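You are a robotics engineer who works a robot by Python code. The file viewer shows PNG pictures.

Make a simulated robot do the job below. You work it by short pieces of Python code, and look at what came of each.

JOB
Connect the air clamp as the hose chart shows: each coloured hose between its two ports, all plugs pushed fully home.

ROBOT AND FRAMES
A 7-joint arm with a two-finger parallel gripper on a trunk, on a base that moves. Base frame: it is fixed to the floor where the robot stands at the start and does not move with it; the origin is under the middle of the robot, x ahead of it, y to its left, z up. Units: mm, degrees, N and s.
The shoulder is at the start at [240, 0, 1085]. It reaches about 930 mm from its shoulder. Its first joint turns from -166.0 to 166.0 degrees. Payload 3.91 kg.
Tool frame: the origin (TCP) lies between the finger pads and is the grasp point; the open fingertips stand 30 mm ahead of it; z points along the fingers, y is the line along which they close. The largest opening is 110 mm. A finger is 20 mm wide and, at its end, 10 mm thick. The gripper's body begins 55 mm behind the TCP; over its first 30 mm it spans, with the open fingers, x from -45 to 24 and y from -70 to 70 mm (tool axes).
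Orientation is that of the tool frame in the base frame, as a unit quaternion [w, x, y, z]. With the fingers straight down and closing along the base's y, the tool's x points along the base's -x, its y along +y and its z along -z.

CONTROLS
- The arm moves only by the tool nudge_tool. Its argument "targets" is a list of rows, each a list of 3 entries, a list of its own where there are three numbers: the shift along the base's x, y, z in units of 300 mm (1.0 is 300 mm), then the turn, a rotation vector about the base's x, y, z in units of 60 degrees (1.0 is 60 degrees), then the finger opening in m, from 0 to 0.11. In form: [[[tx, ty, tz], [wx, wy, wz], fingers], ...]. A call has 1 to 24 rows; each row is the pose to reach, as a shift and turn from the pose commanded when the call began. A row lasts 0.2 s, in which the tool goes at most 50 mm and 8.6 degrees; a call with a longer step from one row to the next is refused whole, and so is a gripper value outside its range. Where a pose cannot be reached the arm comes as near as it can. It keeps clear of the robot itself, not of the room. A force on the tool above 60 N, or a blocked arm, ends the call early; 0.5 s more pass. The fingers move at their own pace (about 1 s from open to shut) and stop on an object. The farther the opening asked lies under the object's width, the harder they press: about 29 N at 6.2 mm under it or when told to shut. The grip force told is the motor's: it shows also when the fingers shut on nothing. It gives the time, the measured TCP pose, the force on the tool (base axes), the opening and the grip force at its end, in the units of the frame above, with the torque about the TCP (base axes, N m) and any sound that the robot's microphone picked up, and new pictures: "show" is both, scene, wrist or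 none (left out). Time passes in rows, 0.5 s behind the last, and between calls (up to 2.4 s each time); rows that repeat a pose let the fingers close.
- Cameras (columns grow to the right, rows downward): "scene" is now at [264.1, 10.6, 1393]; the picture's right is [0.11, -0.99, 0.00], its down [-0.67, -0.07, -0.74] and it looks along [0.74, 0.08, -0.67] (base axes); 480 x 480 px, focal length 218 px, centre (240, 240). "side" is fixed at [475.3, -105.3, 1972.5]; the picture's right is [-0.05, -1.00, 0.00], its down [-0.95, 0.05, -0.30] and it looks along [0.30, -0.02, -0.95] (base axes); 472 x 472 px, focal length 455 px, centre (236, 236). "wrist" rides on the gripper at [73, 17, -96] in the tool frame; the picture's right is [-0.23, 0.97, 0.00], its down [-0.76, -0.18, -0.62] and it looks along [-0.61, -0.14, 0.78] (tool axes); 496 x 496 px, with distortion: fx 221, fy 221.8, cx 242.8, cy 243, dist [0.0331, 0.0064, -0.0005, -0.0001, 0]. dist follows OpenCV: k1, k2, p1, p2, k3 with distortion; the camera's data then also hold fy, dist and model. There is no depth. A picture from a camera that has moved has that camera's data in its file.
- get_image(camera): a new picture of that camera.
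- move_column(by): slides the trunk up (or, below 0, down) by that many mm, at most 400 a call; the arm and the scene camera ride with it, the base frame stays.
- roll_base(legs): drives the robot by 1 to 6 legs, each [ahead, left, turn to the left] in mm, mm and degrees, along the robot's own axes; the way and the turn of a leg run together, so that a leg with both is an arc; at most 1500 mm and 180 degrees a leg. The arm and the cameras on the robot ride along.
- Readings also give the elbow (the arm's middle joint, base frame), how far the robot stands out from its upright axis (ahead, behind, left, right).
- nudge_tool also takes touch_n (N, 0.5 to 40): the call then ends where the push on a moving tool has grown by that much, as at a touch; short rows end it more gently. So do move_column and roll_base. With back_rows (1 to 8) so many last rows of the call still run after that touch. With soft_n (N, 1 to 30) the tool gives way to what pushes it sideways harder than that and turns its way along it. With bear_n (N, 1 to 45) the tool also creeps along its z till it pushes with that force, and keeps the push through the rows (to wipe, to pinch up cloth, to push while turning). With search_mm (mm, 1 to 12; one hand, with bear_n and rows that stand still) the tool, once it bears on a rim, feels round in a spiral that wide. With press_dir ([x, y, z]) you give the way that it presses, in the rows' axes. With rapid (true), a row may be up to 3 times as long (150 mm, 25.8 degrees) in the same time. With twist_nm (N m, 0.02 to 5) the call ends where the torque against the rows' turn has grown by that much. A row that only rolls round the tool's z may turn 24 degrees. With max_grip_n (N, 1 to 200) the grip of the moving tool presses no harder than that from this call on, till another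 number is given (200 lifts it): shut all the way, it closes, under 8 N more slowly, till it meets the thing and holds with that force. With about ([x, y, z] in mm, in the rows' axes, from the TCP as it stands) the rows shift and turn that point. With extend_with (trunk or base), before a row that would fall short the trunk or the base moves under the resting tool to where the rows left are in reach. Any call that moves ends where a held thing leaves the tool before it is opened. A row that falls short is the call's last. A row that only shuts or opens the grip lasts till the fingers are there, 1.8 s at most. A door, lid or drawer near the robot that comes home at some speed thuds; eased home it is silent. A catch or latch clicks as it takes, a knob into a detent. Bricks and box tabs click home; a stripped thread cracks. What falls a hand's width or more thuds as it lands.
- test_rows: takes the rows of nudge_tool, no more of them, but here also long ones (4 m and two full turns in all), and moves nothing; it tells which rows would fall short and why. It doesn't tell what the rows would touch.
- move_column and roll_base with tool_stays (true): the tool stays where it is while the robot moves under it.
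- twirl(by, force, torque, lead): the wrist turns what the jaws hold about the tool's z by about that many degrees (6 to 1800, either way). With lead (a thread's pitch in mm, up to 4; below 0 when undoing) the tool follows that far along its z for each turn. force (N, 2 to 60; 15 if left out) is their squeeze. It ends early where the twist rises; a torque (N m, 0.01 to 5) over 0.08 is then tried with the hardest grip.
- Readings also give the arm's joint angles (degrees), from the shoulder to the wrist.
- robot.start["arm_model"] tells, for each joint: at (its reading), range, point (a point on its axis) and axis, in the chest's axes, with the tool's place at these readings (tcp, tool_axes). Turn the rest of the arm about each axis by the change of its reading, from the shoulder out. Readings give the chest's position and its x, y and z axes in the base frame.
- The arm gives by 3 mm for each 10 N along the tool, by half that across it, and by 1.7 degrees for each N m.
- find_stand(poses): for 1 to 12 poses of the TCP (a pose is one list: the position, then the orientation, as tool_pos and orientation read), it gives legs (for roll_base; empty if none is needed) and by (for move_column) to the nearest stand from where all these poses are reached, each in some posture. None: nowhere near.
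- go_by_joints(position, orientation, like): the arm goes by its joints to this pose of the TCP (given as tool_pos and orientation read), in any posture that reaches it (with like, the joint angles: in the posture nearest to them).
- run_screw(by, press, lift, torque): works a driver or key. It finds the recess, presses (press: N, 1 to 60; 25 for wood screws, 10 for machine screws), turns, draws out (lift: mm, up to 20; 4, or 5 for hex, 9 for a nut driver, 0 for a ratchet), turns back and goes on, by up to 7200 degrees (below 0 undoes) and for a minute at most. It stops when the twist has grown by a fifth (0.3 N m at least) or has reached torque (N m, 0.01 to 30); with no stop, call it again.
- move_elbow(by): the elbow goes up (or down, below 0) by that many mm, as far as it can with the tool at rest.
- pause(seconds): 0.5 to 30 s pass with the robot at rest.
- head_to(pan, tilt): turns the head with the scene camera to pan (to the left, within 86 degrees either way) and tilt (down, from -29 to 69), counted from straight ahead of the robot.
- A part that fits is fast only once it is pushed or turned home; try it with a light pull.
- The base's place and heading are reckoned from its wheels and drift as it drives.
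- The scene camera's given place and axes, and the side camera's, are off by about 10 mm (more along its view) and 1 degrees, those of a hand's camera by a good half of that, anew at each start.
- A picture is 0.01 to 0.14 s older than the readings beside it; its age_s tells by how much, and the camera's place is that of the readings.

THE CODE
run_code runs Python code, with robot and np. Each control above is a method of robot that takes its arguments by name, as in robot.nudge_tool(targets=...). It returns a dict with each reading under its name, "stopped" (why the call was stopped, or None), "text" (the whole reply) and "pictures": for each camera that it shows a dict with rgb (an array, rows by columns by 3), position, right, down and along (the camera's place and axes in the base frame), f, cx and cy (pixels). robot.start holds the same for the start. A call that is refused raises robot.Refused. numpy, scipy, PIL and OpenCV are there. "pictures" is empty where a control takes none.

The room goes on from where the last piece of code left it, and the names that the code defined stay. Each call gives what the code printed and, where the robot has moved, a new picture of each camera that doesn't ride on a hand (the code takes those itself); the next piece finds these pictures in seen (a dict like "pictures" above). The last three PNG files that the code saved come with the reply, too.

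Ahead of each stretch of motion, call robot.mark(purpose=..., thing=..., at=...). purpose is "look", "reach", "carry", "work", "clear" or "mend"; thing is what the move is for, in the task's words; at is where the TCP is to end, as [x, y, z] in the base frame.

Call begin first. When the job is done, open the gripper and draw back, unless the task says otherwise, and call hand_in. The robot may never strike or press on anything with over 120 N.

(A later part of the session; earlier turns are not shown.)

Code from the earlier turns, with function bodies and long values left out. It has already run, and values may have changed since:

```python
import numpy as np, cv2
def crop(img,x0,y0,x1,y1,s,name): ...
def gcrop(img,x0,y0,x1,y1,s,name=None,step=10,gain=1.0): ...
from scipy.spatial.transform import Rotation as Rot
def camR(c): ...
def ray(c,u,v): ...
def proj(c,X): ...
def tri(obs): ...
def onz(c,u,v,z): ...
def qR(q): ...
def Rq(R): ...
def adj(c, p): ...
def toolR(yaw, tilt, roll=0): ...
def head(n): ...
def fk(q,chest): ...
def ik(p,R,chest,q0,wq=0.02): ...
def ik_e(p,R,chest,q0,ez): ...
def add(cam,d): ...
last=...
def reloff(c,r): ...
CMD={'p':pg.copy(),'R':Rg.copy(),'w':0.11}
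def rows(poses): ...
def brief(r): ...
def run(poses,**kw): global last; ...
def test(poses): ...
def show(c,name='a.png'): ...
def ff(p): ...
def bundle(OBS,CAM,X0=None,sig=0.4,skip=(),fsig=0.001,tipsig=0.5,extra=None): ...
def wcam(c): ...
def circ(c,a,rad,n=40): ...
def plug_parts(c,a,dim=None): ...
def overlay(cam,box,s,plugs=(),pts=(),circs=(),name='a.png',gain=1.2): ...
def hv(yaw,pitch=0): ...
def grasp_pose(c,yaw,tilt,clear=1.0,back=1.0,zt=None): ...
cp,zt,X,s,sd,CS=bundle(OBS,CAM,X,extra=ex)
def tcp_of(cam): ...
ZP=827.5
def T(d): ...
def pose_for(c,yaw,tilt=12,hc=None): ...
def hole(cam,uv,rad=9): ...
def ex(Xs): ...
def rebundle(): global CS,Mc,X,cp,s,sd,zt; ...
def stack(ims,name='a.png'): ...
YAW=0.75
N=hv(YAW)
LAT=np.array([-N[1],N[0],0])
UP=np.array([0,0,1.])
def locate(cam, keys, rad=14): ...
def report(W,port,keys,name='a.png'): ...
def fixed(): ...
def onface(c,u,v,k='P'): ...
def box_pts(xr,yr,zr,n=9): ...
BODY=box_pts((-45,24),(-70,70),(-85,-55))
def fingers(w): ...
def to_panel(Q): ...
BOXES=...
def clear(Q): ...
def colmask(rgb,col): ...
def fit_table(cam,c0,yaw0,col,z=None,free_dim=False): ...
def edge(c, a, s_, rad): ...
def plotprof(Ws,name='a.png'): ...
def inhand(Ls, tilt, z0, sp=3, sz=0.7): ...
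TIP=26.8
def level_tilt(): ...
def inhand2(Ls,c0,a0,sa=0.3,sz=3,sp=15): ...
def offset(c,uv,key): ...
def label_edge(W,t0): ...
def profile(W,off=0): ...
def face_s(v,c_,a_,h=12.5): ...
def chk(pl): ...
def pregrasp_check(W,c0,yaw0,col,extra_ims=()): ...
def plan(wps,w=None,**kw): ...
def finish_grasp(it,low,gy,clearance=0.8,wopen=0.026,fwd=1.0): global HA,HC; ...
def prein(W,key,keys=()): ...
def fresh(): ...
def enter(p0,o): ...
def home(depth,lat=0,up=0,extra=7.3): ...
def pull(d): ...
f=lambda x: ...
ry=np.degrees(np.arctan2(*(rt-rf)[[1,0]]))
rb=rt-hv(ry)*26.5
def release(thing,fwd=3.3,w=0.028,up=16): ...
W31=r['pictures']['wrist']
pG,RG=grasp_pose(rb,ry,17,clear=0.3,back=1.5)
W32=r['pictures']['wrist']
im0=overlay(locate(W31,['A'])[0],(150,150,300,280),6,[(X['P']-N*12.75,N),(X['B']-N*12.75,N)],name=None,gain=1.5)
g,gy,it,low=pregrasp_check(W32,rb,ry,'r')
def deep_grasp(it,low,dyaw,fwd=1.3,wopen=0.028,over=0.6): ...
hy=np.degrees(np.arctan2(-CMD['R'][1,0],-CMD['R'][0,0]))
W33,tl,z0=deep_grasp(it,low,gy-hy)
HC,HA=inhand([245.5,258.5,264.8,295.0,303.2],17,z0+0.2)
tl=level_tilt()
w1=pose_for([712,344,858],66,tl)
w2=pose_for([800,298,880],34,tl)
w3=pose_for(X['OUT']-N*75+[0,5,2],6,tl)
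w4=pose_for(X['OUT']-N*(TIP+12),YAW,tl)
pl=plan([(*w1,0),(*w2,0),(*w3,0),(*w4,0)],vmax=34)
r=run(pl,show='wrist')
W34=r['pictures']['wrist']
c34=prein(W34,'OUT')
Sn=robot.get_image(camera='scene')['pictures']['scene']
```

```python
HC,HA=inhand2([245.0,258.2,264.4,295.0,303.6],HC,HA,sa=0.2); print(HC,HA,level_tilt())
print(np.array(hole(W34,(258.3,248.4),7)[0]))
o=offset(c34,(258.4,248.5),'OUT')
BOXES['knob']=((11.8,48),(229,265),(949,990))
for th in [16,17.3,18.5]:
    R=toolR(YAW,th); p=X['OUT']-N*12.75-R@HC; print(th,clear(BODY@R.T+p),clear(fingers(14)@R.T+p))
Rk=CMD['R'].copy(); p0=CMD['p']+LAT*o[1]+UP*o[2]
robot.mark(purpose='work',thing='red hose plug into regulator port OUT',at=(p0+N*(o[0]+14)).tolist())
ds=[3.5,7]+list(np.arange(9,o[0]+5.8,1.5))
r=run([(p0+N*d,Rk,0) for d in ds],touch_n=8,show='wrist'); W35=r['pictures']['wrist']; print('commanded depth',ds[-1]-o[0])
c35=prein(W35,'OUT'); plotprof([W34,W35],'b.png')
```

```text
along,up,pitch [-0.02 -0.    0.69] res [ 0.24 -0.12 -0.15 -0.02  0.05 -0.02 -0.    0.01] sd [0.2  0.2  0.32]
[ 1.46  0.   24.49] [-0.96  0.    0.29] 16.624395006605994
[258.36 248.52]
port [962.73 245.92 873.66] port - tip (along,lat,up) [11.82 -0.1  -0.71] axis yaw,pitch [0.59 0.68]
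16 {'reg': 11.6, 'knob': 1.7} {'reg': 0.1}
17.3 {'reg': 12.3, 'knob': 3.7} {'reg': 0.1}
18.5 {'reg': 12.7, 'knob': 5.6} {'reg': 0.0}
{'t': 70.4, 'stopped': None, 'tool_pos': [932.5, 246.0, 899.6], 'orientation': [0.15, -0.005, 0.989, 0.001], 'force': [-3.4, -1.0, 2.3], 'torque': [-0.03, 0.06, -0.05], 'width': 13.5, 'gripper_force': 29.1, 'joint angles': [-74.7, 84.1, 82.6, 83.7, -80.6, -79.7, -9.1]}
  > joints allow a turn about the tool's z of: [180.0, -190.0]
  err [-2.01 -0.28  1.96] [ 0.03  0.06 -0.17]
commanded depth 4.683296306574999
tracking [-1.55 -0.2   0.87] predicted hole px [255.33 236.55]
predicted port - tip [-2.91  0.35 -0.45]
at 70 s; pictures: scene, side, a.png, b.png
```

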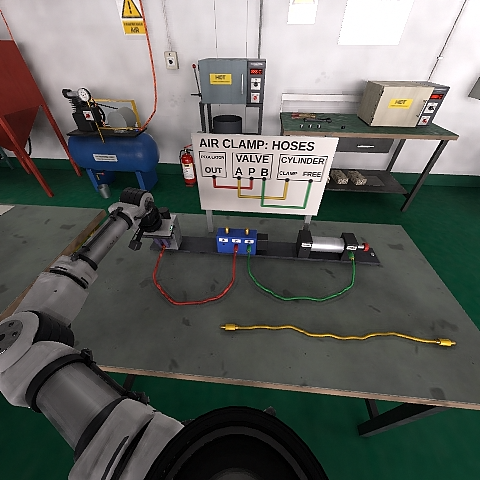

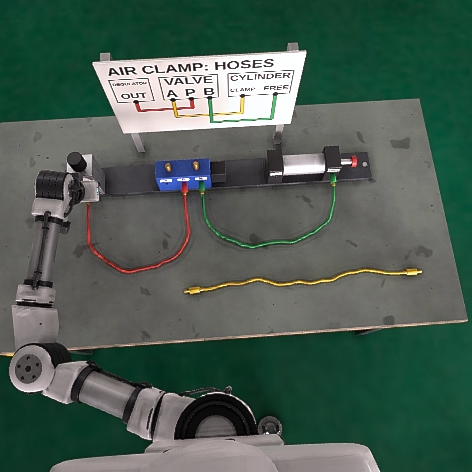

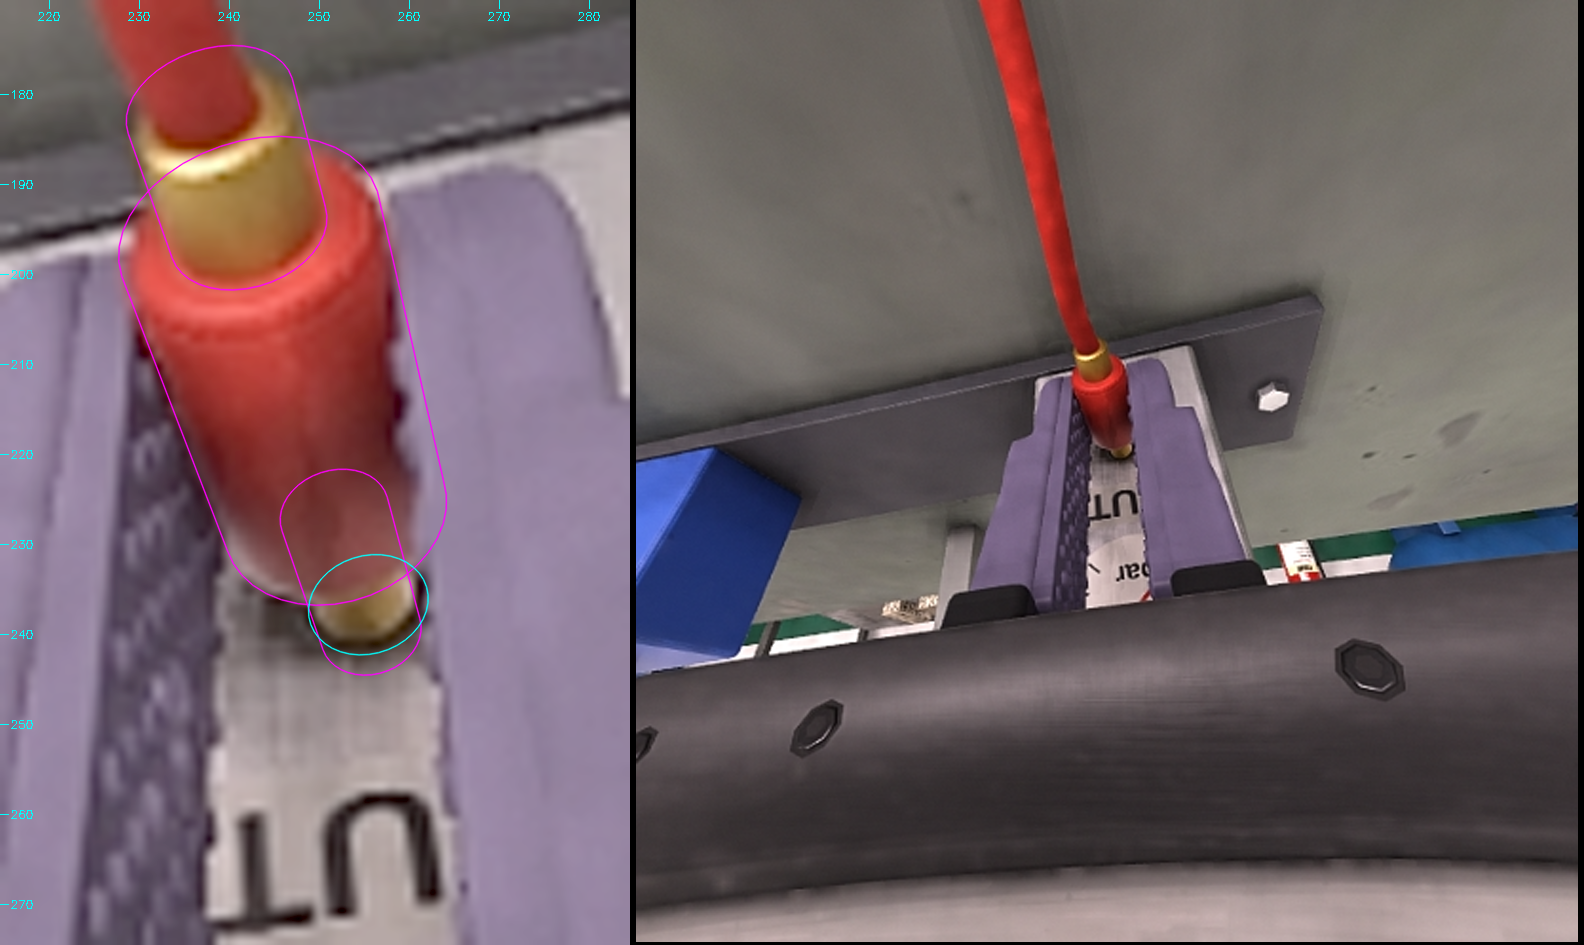

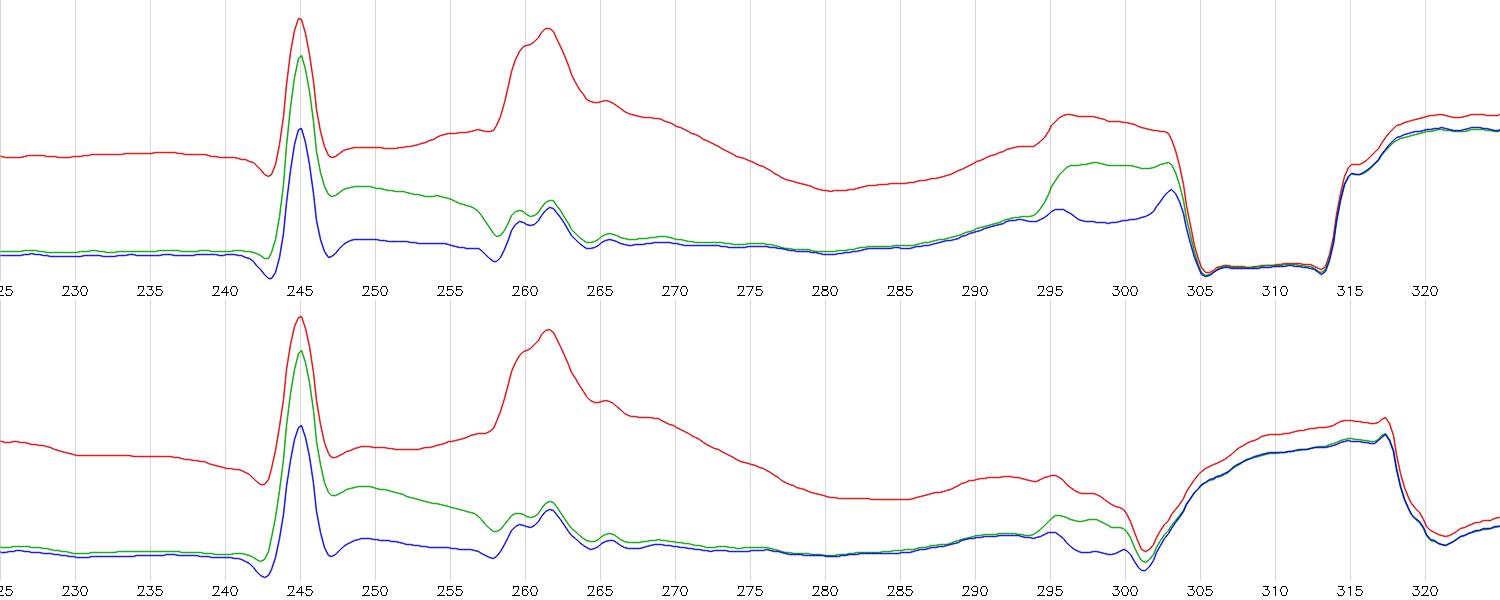

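```python
cpl=CMD['p']+Rk@HC+UP*0.4; tot=14-2.9+6.8; n=9
pl=[]
for i in range(1,n+1):
    R=toolR(YAW,tl+1.2*i/n); pl.append((cpl+N*tot*i/n-R@HC,R,0))
pl.append(pl[-1])
r=run(pl,touch_n=28,show='wrist'); W36=r['pictures']['wrist']
c36=prein(W36,'OUT'); plotprof([W35,W36],'b.png')
stack([gcrop(W['rgb'],228,220,272,300,10) for W in [W34,W35,W36]],'c.png')
```

```text
{'t': 72.6, 'stopped': None, 'tool_pos': [943.6, 246.1, 897.7], 'orientation': [0.149, -0.008, 0.989, 0.001], 'force': [-26.0, -2.8, 1.8], 'torque': [-0.03, 0.63, -0.08], 'width': 13.5, 'gripper_force': 29.0, 'joint angles': [-72.7, 84.0, 82.2, 81.1, -80.3, -79.9, -8.7]}
  > joints allow a turn about the tool's z of: [180.0, -170.0]
  > heard: snap
  err [-8.31 -0.4  -0.21] [-0.04  1.38  0.17]
tracking [-9.32 -0.11 -0.14] predicted hole px [252.13 228.62]
predicted port - tip [-12.47  -0.04   0.37]
at 73 s; pictures: scene, side, a.png, b.png, c.png
```

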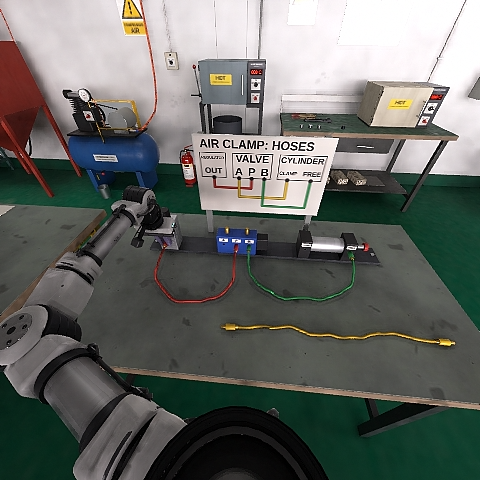

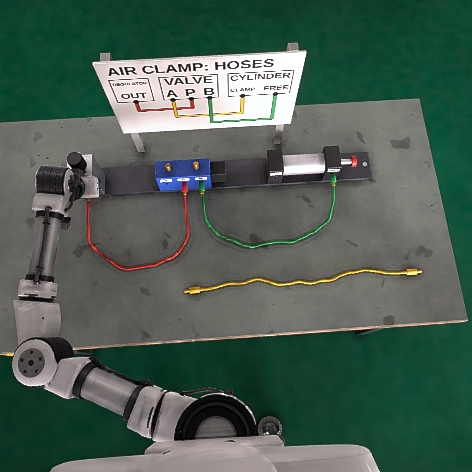

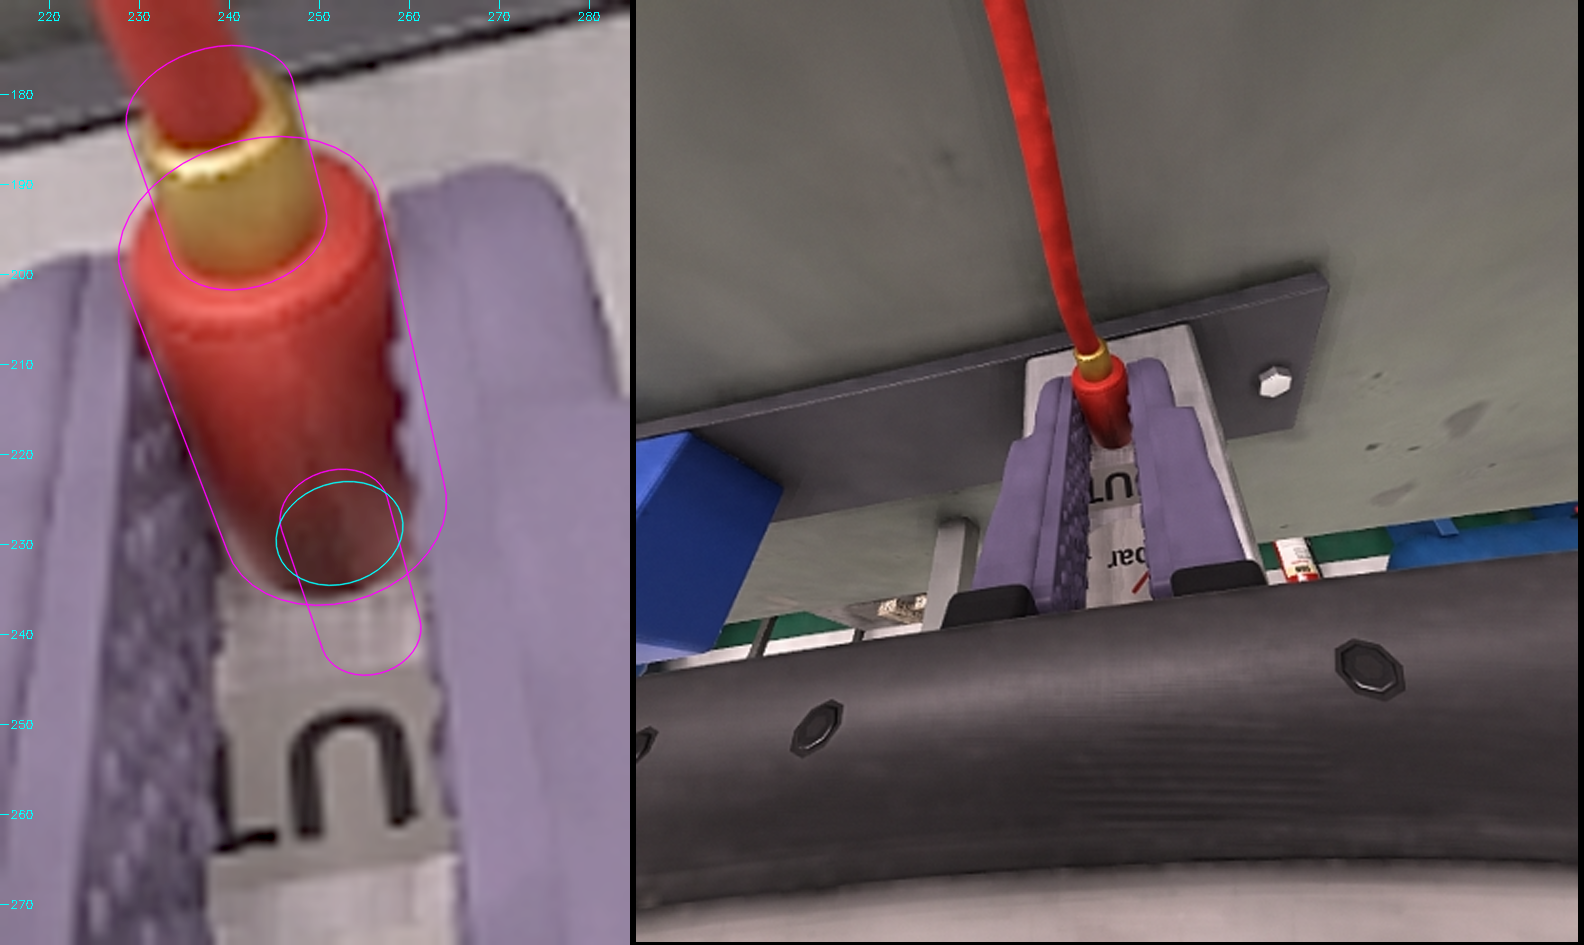

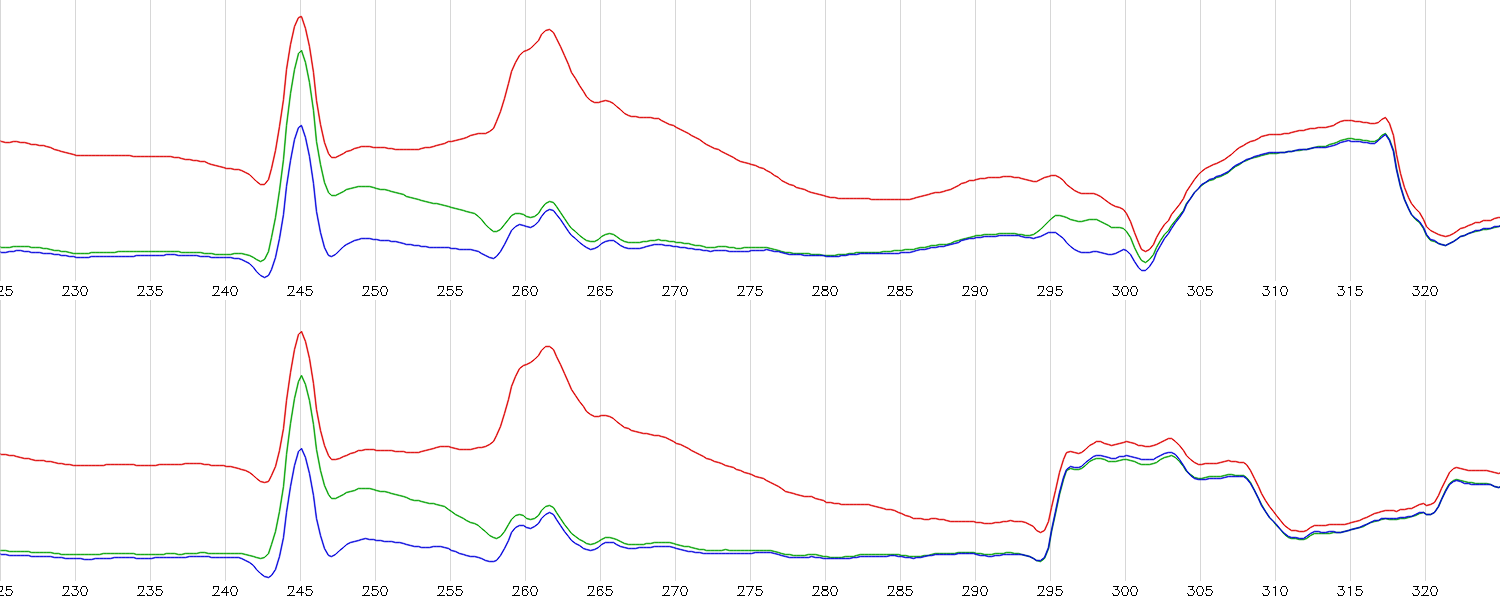

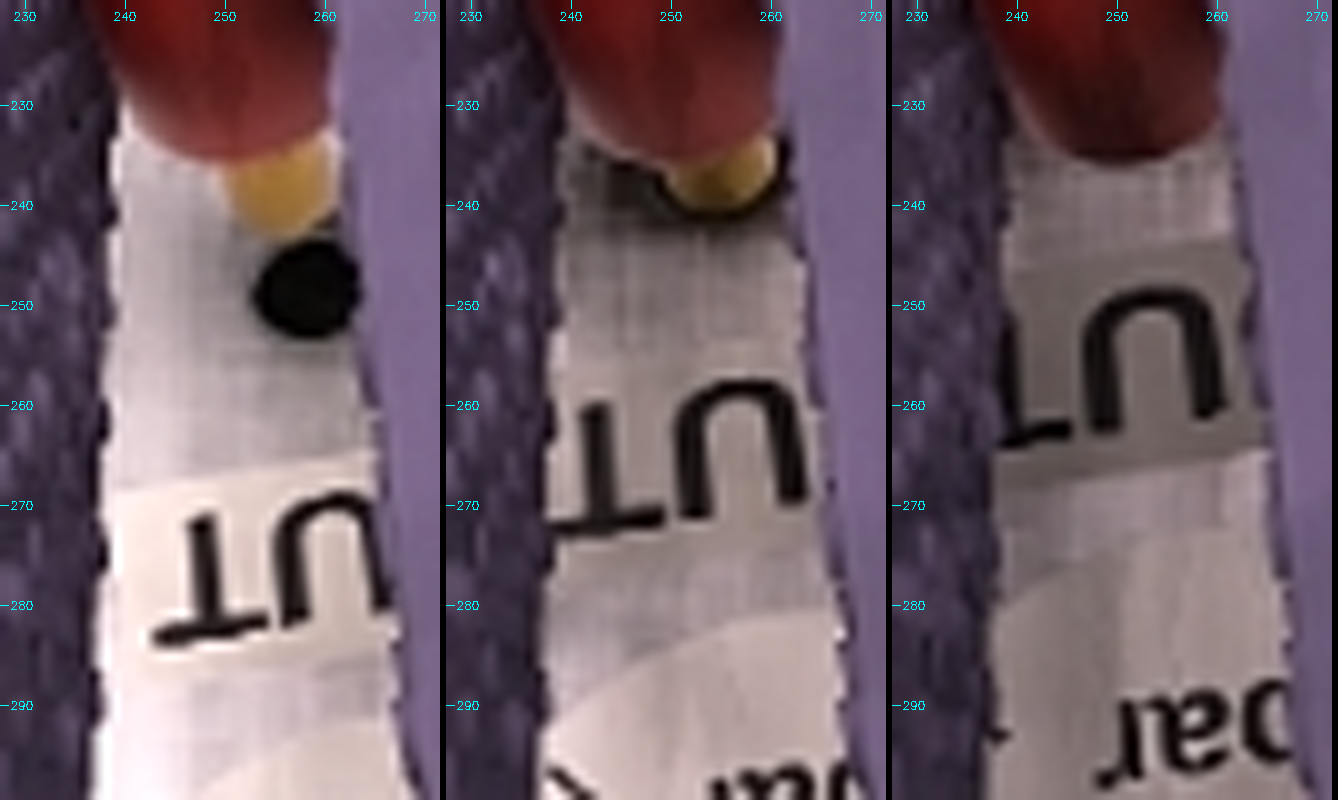

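```python
h=(onface(c34,250,266.7,'OUT')-onface(c34,258.36,248.52,'OUT'))[2]; print('label height',h)
print('OUT face at s =',face_s(304.0,HC,HA,h),face_s(304.0,HC,HA,12.5))
print('P   face at s =',face_s(307.75,np.array([-1.69,0,25.04]),np.array([-np.cos(np.radians(9.4)),0,np.sin(np.radians(9.4))])))
# independent: the plate screw and corner in the three pictures
stack([gcrop(W['rgb'],320,135,380,240,8) for W in [W34,W36]],'a.png')
for W in (W34,W36): print(proj(wcam(W),X['scrL']),proj(wcam(W),X['plFL']))
```

```text
label height 12.90726542756488
OUT face at s = 13.207904956346344 13.7799713606257
P   face at s = 13.225073052532597
[333.39 221.44] [357.29 179.98]
[335.74 203.77] [363.97 152.65]
at 73 s; pictures: a.png
```

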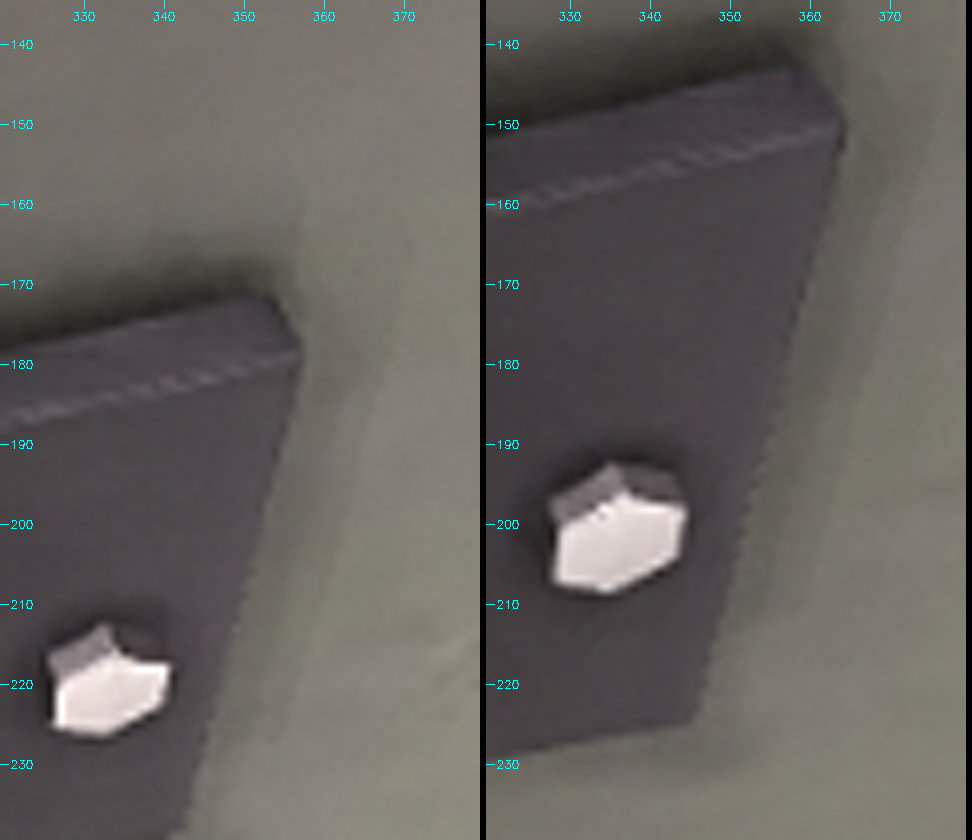

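```python
Rk=toolR(YAW,17.3); pz=cpl+N*(tot-8.8)-Rk@HC
robot.mark(purpose='mend',thing='red hose plug in regulator port OUT: grip farther back',at=(pz-N*4).tolist())
r=run([((CMD['p']+pz)/2,Rk,0),(pz,Rk,0),(pz,Rk,0),(pz,Rk,0.021),(pz-N*4-UP*1.5,Rk,0.021),(pz-N*4-UP*1.5,Rk,0.021),(pz-N*4-UP*1.5,Rk,0.0),(pz-N*4-UP*1.5,Rk,0.0)],show='wrist'); W37=r['pictures']['wrist']
robot.mark(purpose='work',thing='red hose plug into regulator port OUT',at=CMD['p'].tolist())
p1=CMD['p'].copy()
r=run([(p1+N*d,Rk,0) for d in [2.5,5,7,8.5,8.5]],touch_n=28,show='wrist'); W38=r['pictures']['wrist']
plotprof([W36,W37,W38],'b.png')
stack([gcrop(W['rgb'],222,175,272,285,8) for W in [W36,W37,W38]],'c.png')
```

```text
{'t': 75.3, 'stopped': None, 'tool_pos': [939.7, 245.3, 897.0], 'orientation': [0.151, -0.008, 0.988, 0.002], 'force': [0.2, 0.2, 0.0], 'torque': [0.03, 0.05, -0.01], 'width': 13.5, 'gripper_force': 29.1, 'joint angles': [-73.7, 83.7, 82.2, 82.6, -79.8, -79.9, -9.2]}
  > mean force: [0.13, 0.1, 0.1]
  > joints allow a turn about the tool's z of: [180.0, -190.0]
  err [ 0.08 -1.04  0.46] [ 0.09 -0.08  0.19]
{'t': 76.5, 'stopped': None, 'tool_pos': [940.2, 245.5, 897.5], 'orientation': [0.141, -0.008, 0.99, 0.001], 'force': [-24.1, -3.5, -0.1], 'torque': [-0.08, 0.36, -0.09], 'width': 13.5, 'gripper_force': 29.0, 'joint angles': [-72.7, 83.8, 82.1, 81.1, -80.3, -80.9, -8.6]}
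  > joints allow a turn about the tool's z of: [180.0, -170.0]
  err [-7.92 -0.95  0.96] [-0.03  1.09  0.17]
at 77 s; pictures: scene, side, b.png, c.png
```

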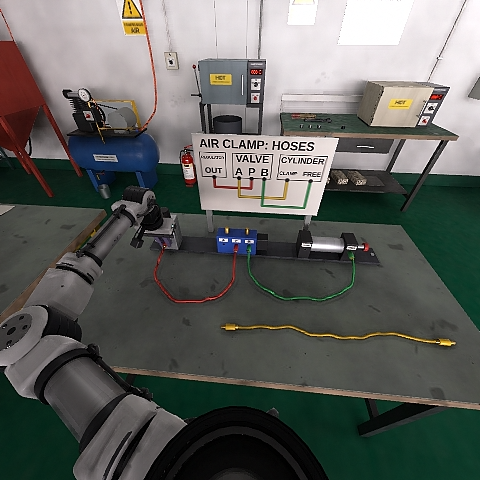

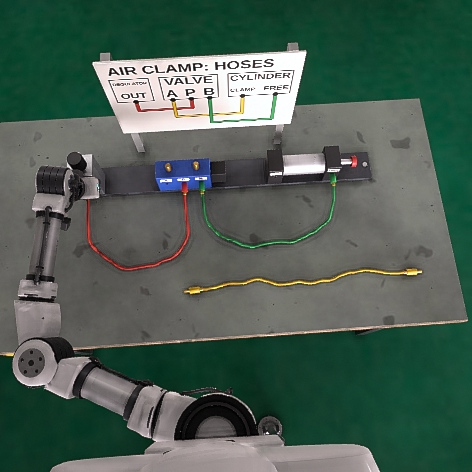

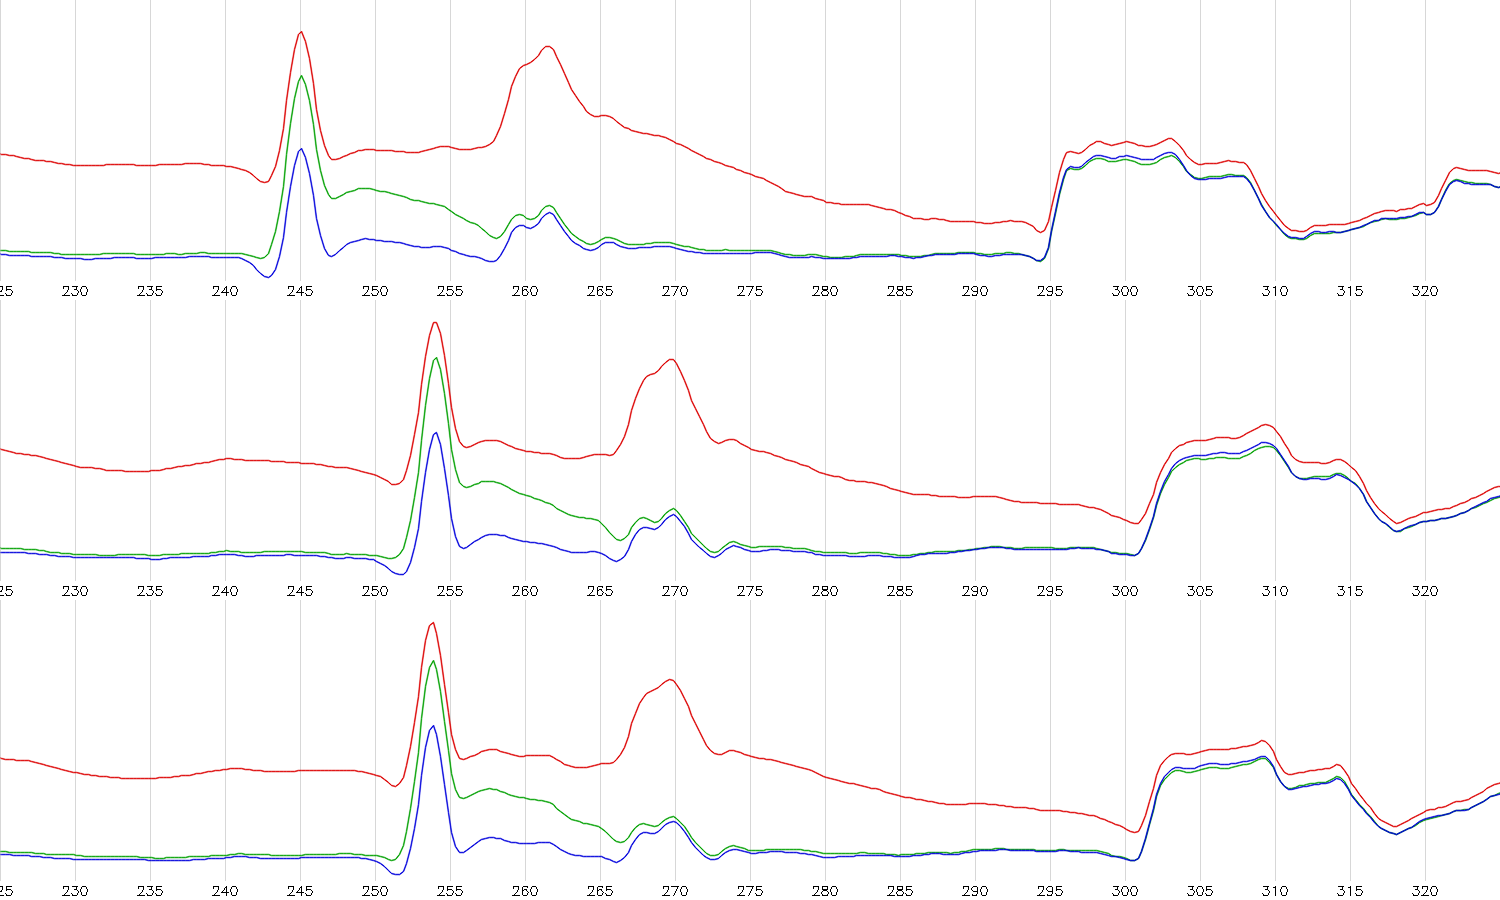

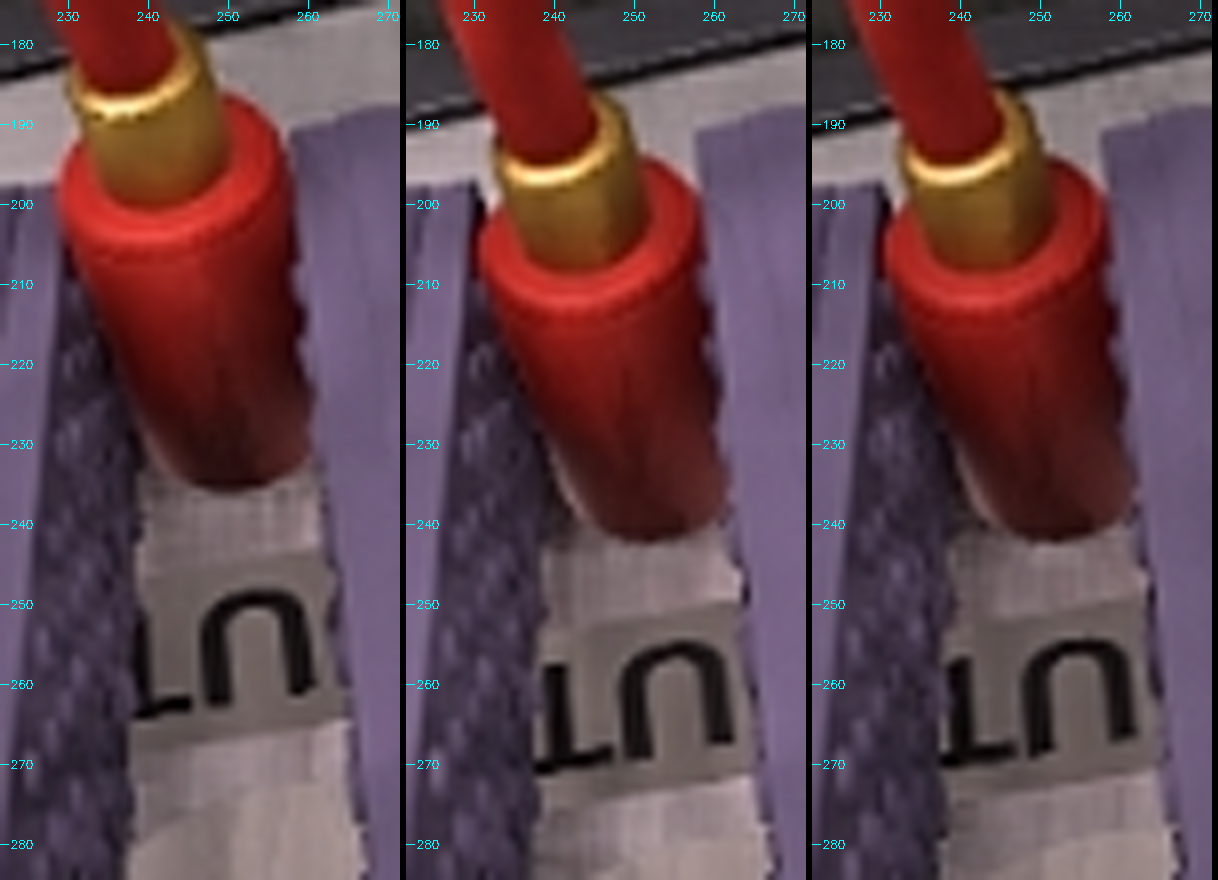

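```python
r=pull(10.0); W39=r['pictures']['wrist']
plotprof([W37,W38,W39],'b.png')
Dx=dict(CS['D0'],rgb=robot.get_image(camera='side')['pictures']['side']['rgb'])
gcrop(Dx['rgb'],170,270,230,310,14,'a.png')
g=fit_table(Dx,onz(Dx,194.5,290.3,ZP),103,'y'); print(g)
```

```text
{'t': 77.3, 'stopped': None, 'tool_pos': [939.7, 245.5, 896.9], 'orientation': [0.151, -0.007, 0.988, 0.003], 'force': [3.6, -1.3, 1.9], 'torque': [-0.05, -0.08, -0.02], 'width': 13.5, 'gripper_force': 28.9, 'joint angles': [-73.8, 83.6, 82.6, 82.7, -79.8, -79.4, -9.1]}
  > joints allow a turn about the tool's z of: [180.0, -190.0]
  err [ 1.58 -0.82  0.36] [ 0.22 -0.08  0.1 ]
(array([689.13, -14.69, 827.5 ]), np.float64(93.61858021239595), {'L': 25.5, 'D': 15, 'l': 14, 'd': 7.3, 'ln': 9, 'dn': 9}, np.float64(15.935114163223052))
at 77 s; pictures: scene, side, b.png, a.png
```

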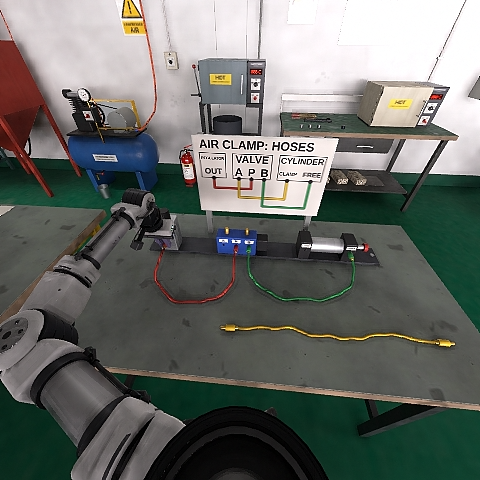

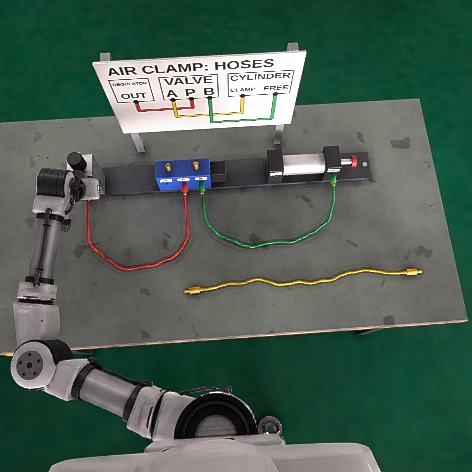

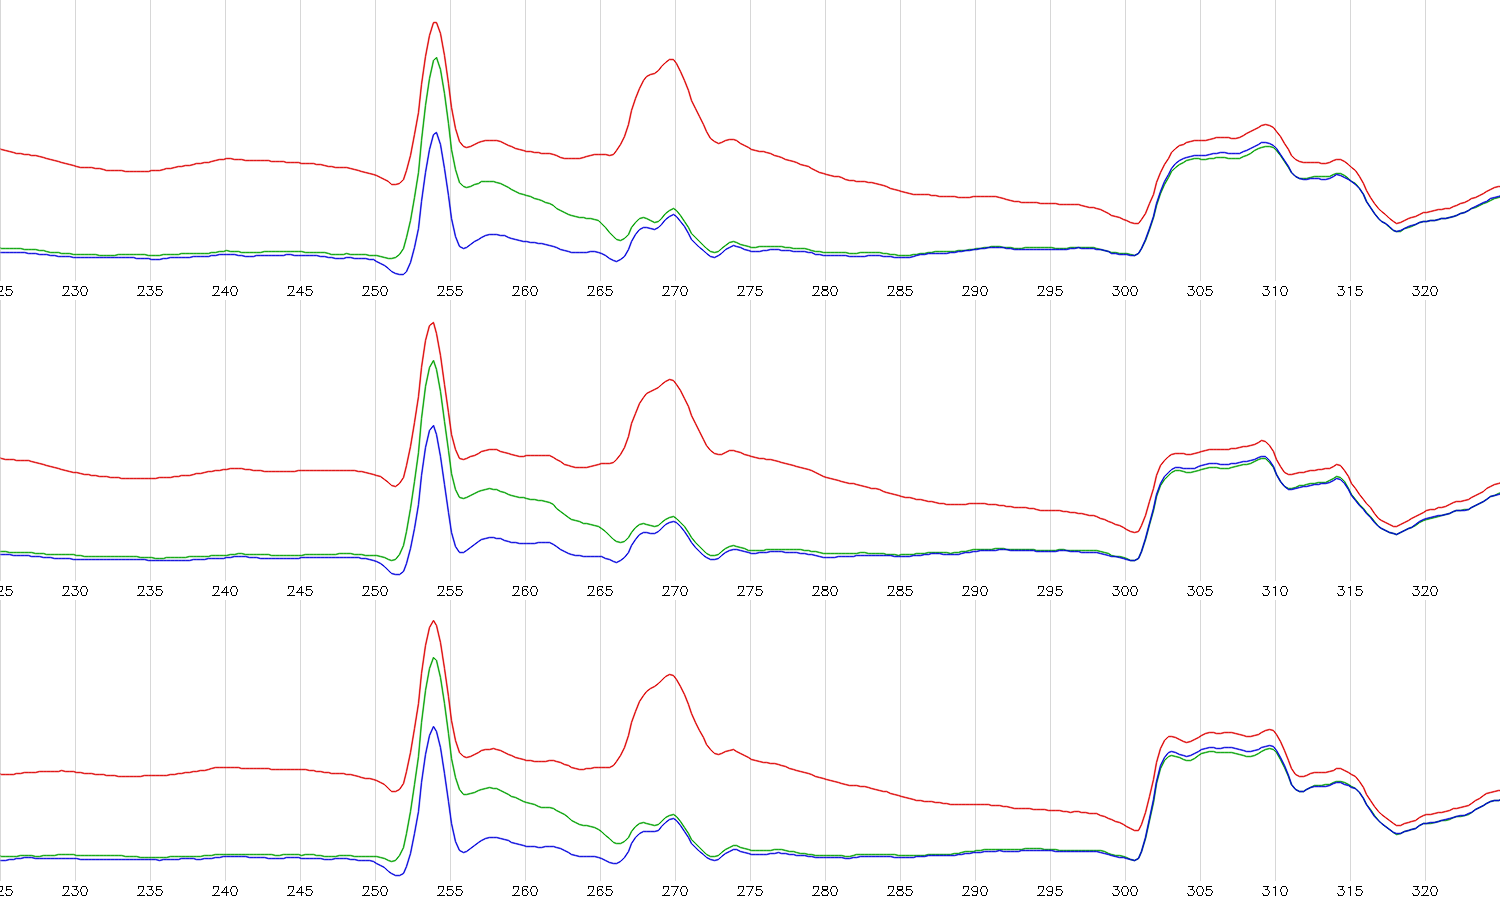

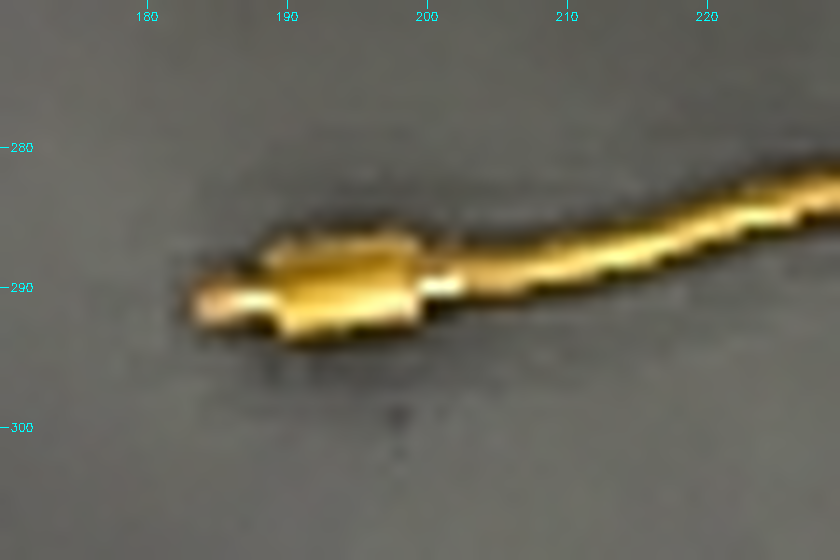

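```python
BOXES['plugOUT']=((-110,0),(238,254),(840,882.5))
yb,yy=np.array([689.5,-14.7,ZP]),93
pG,RG=grasp_pose(yb,yy,9,clear=0.5,back=1.5)
q,e=ik_e(pG,RG,np.array(last['chest position']),np.array(last['joint angles']),-20); print(q,e)
r=release('red hose plug at regulator port OUT',fwd=2.5,up=20); W40=r['pictures']['wrist']
pl=plan([(CMD['p']+[-32,-4,20],toolR(4,16),0.04),(np.array([780,120,945.]),toolR(48,12),0.04),(pG-RG[:,2]*40,RG,0.04)],vmax=42); chk(pl); test(pl+plan([(pG,RG,0.04)])[-1:])
overlay(wcam(W40),(190,150,310,280),6,[(X['OUT']-N*12.75,N)],name='a.png',gain=1.3);
```

```text
[ -74.31   87.46   96.52  140.56  -80.19  -96.26 -159.4 ] 5.80828009143545e-13
{'t': 79.0, 'stopped': None, 'tool_pos': [932.3, 247.1, 915.7], 'orientation': [0.151, -0.008, 0.988, 0.003], 'force': [0.1, -0.2, -0.2], 'torque': [-0.01, -0.01, -0.02], 'width': 28.6, 'gripper_force': 0.0, 'joint angles': [-74.8, 84.7, 81.0, 84.2, -80.8, -81.2, -9.5]}
  > joints allow a turn about the tool's z of: [180.0, -180.0]
  err [-0.37  0.85  0.06] [ 0.2  -0.08  0.21]
[914. 245. 929.] body {} fing {'plugOUT': 18.6} cam {}
[884. 237. 938.] body {} fing {'plugOUT': 23.9} cam {}
[861. 222. 941.] body {} fing {} cam {}
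[840. 201. 943.] body {} fing {} cam {}
[821. 177. 944.] body {} fing {} cam {}
[803. 152. 945.] body {} fing {} cam {}
[786. 128. 945.] body {} fing {} cam {}
[769. 105. 944.] body {} fing {} cam {}
[753.  83. 940.] body {} fing {} cam {}
[737.  59. 933.] body {} fing {} cam {}
[722.  35. 923.] body {} fing {} cam {}
[709.  10. 911.] body {} fing {} cam {}
[696. -15. 897.] body {} fing {} cam {}
[690. -26. 891.] body {} fing {} cam {}
15 every row is in reach
at 79 s; pictures: scene, side, a.png
```

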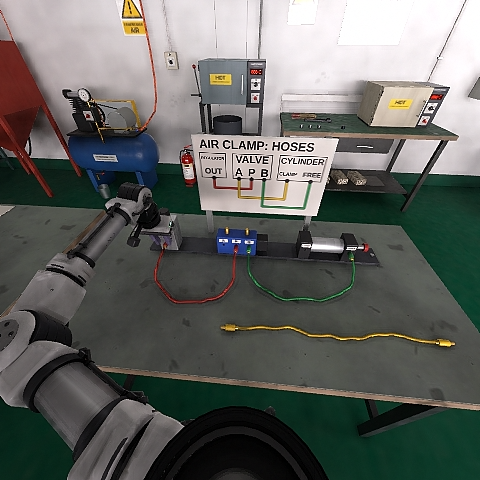

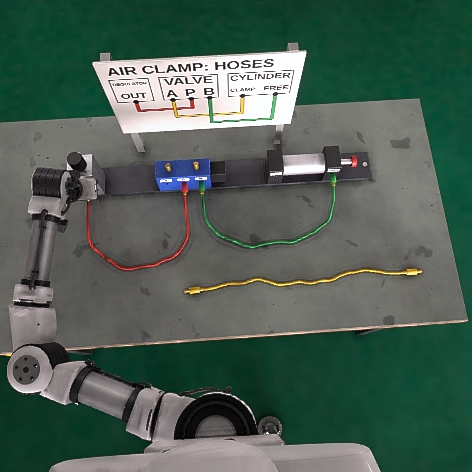

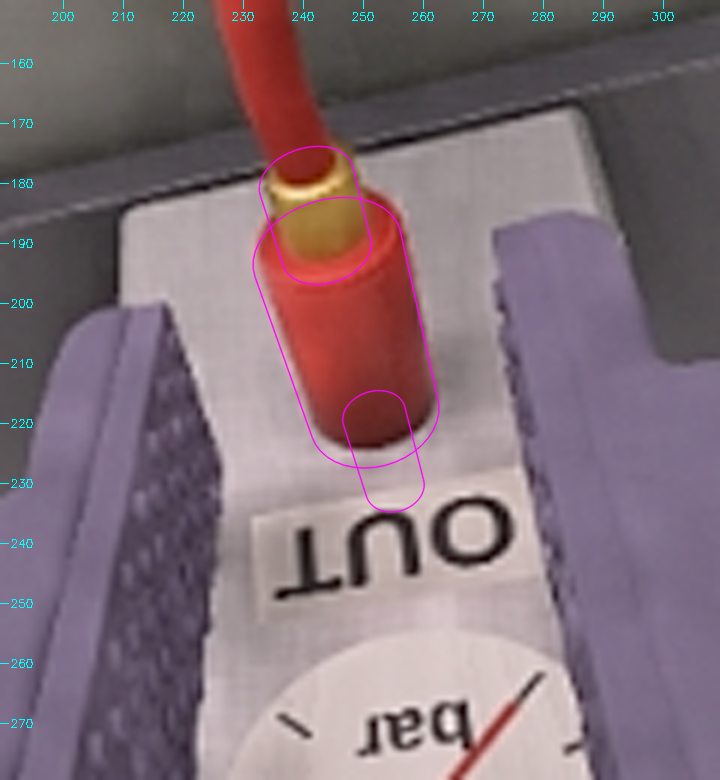

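```python
robot.mark(purpose='reach',thing='yellow hose, left plug',at=pG.tolist())
r=run(pl,show='wrist'); W41=r['pictures']['wrist']
g,gy,it,low=pregrasp_check(W41,yb,yy,'y'); print(fit_table(wcam(W41),g,gy,'y',free_dim=True))
```

```text
{'t': 82.4, 'stopped': None, 'tool_pos': [690.9, -28.4, 889.8], 'orientation': [-0.053, 0.723, -0.686, -0.058], 'force': [0.0, 0.2, 0.5], 'torque': [0.01, -0.01, 0.04], 'width': 39.9, 'gripper_force': 0.0, 'joint angles': [-72.8, 93.5, 90.8, 140.7, -88.7, -95.4, -160.9]}
  > joints allow a turn about the tool's z of: [330.0, -10.0]
  err [ 0.79 -2.13 -1.36] [0.   0.17 0.02]
plug [689.71 -18.68 827.5 ] 93.7 cost 60.6 tracking [ 0.9  -1.21 -2.61] [ 0.79 -2.13 -1.36]
plug in tool [ 0.82  0.64 61.68] lowest corner 37.4 hand yaw 93.0
(array([689.54, -19.8 , 828.71]), np.float64(93.33508381506377), {'L': np.float64(25.724109468582853), 'D': np.float64(17.41887496214777), 'l': np.float64(13.934771267805743), 'd': np.float64(8.659896318508647), 'ln': 9, 'dn': 9}, np.float64(15.983021865598275))
at 82 s; pictures: scene, side, a.png
```

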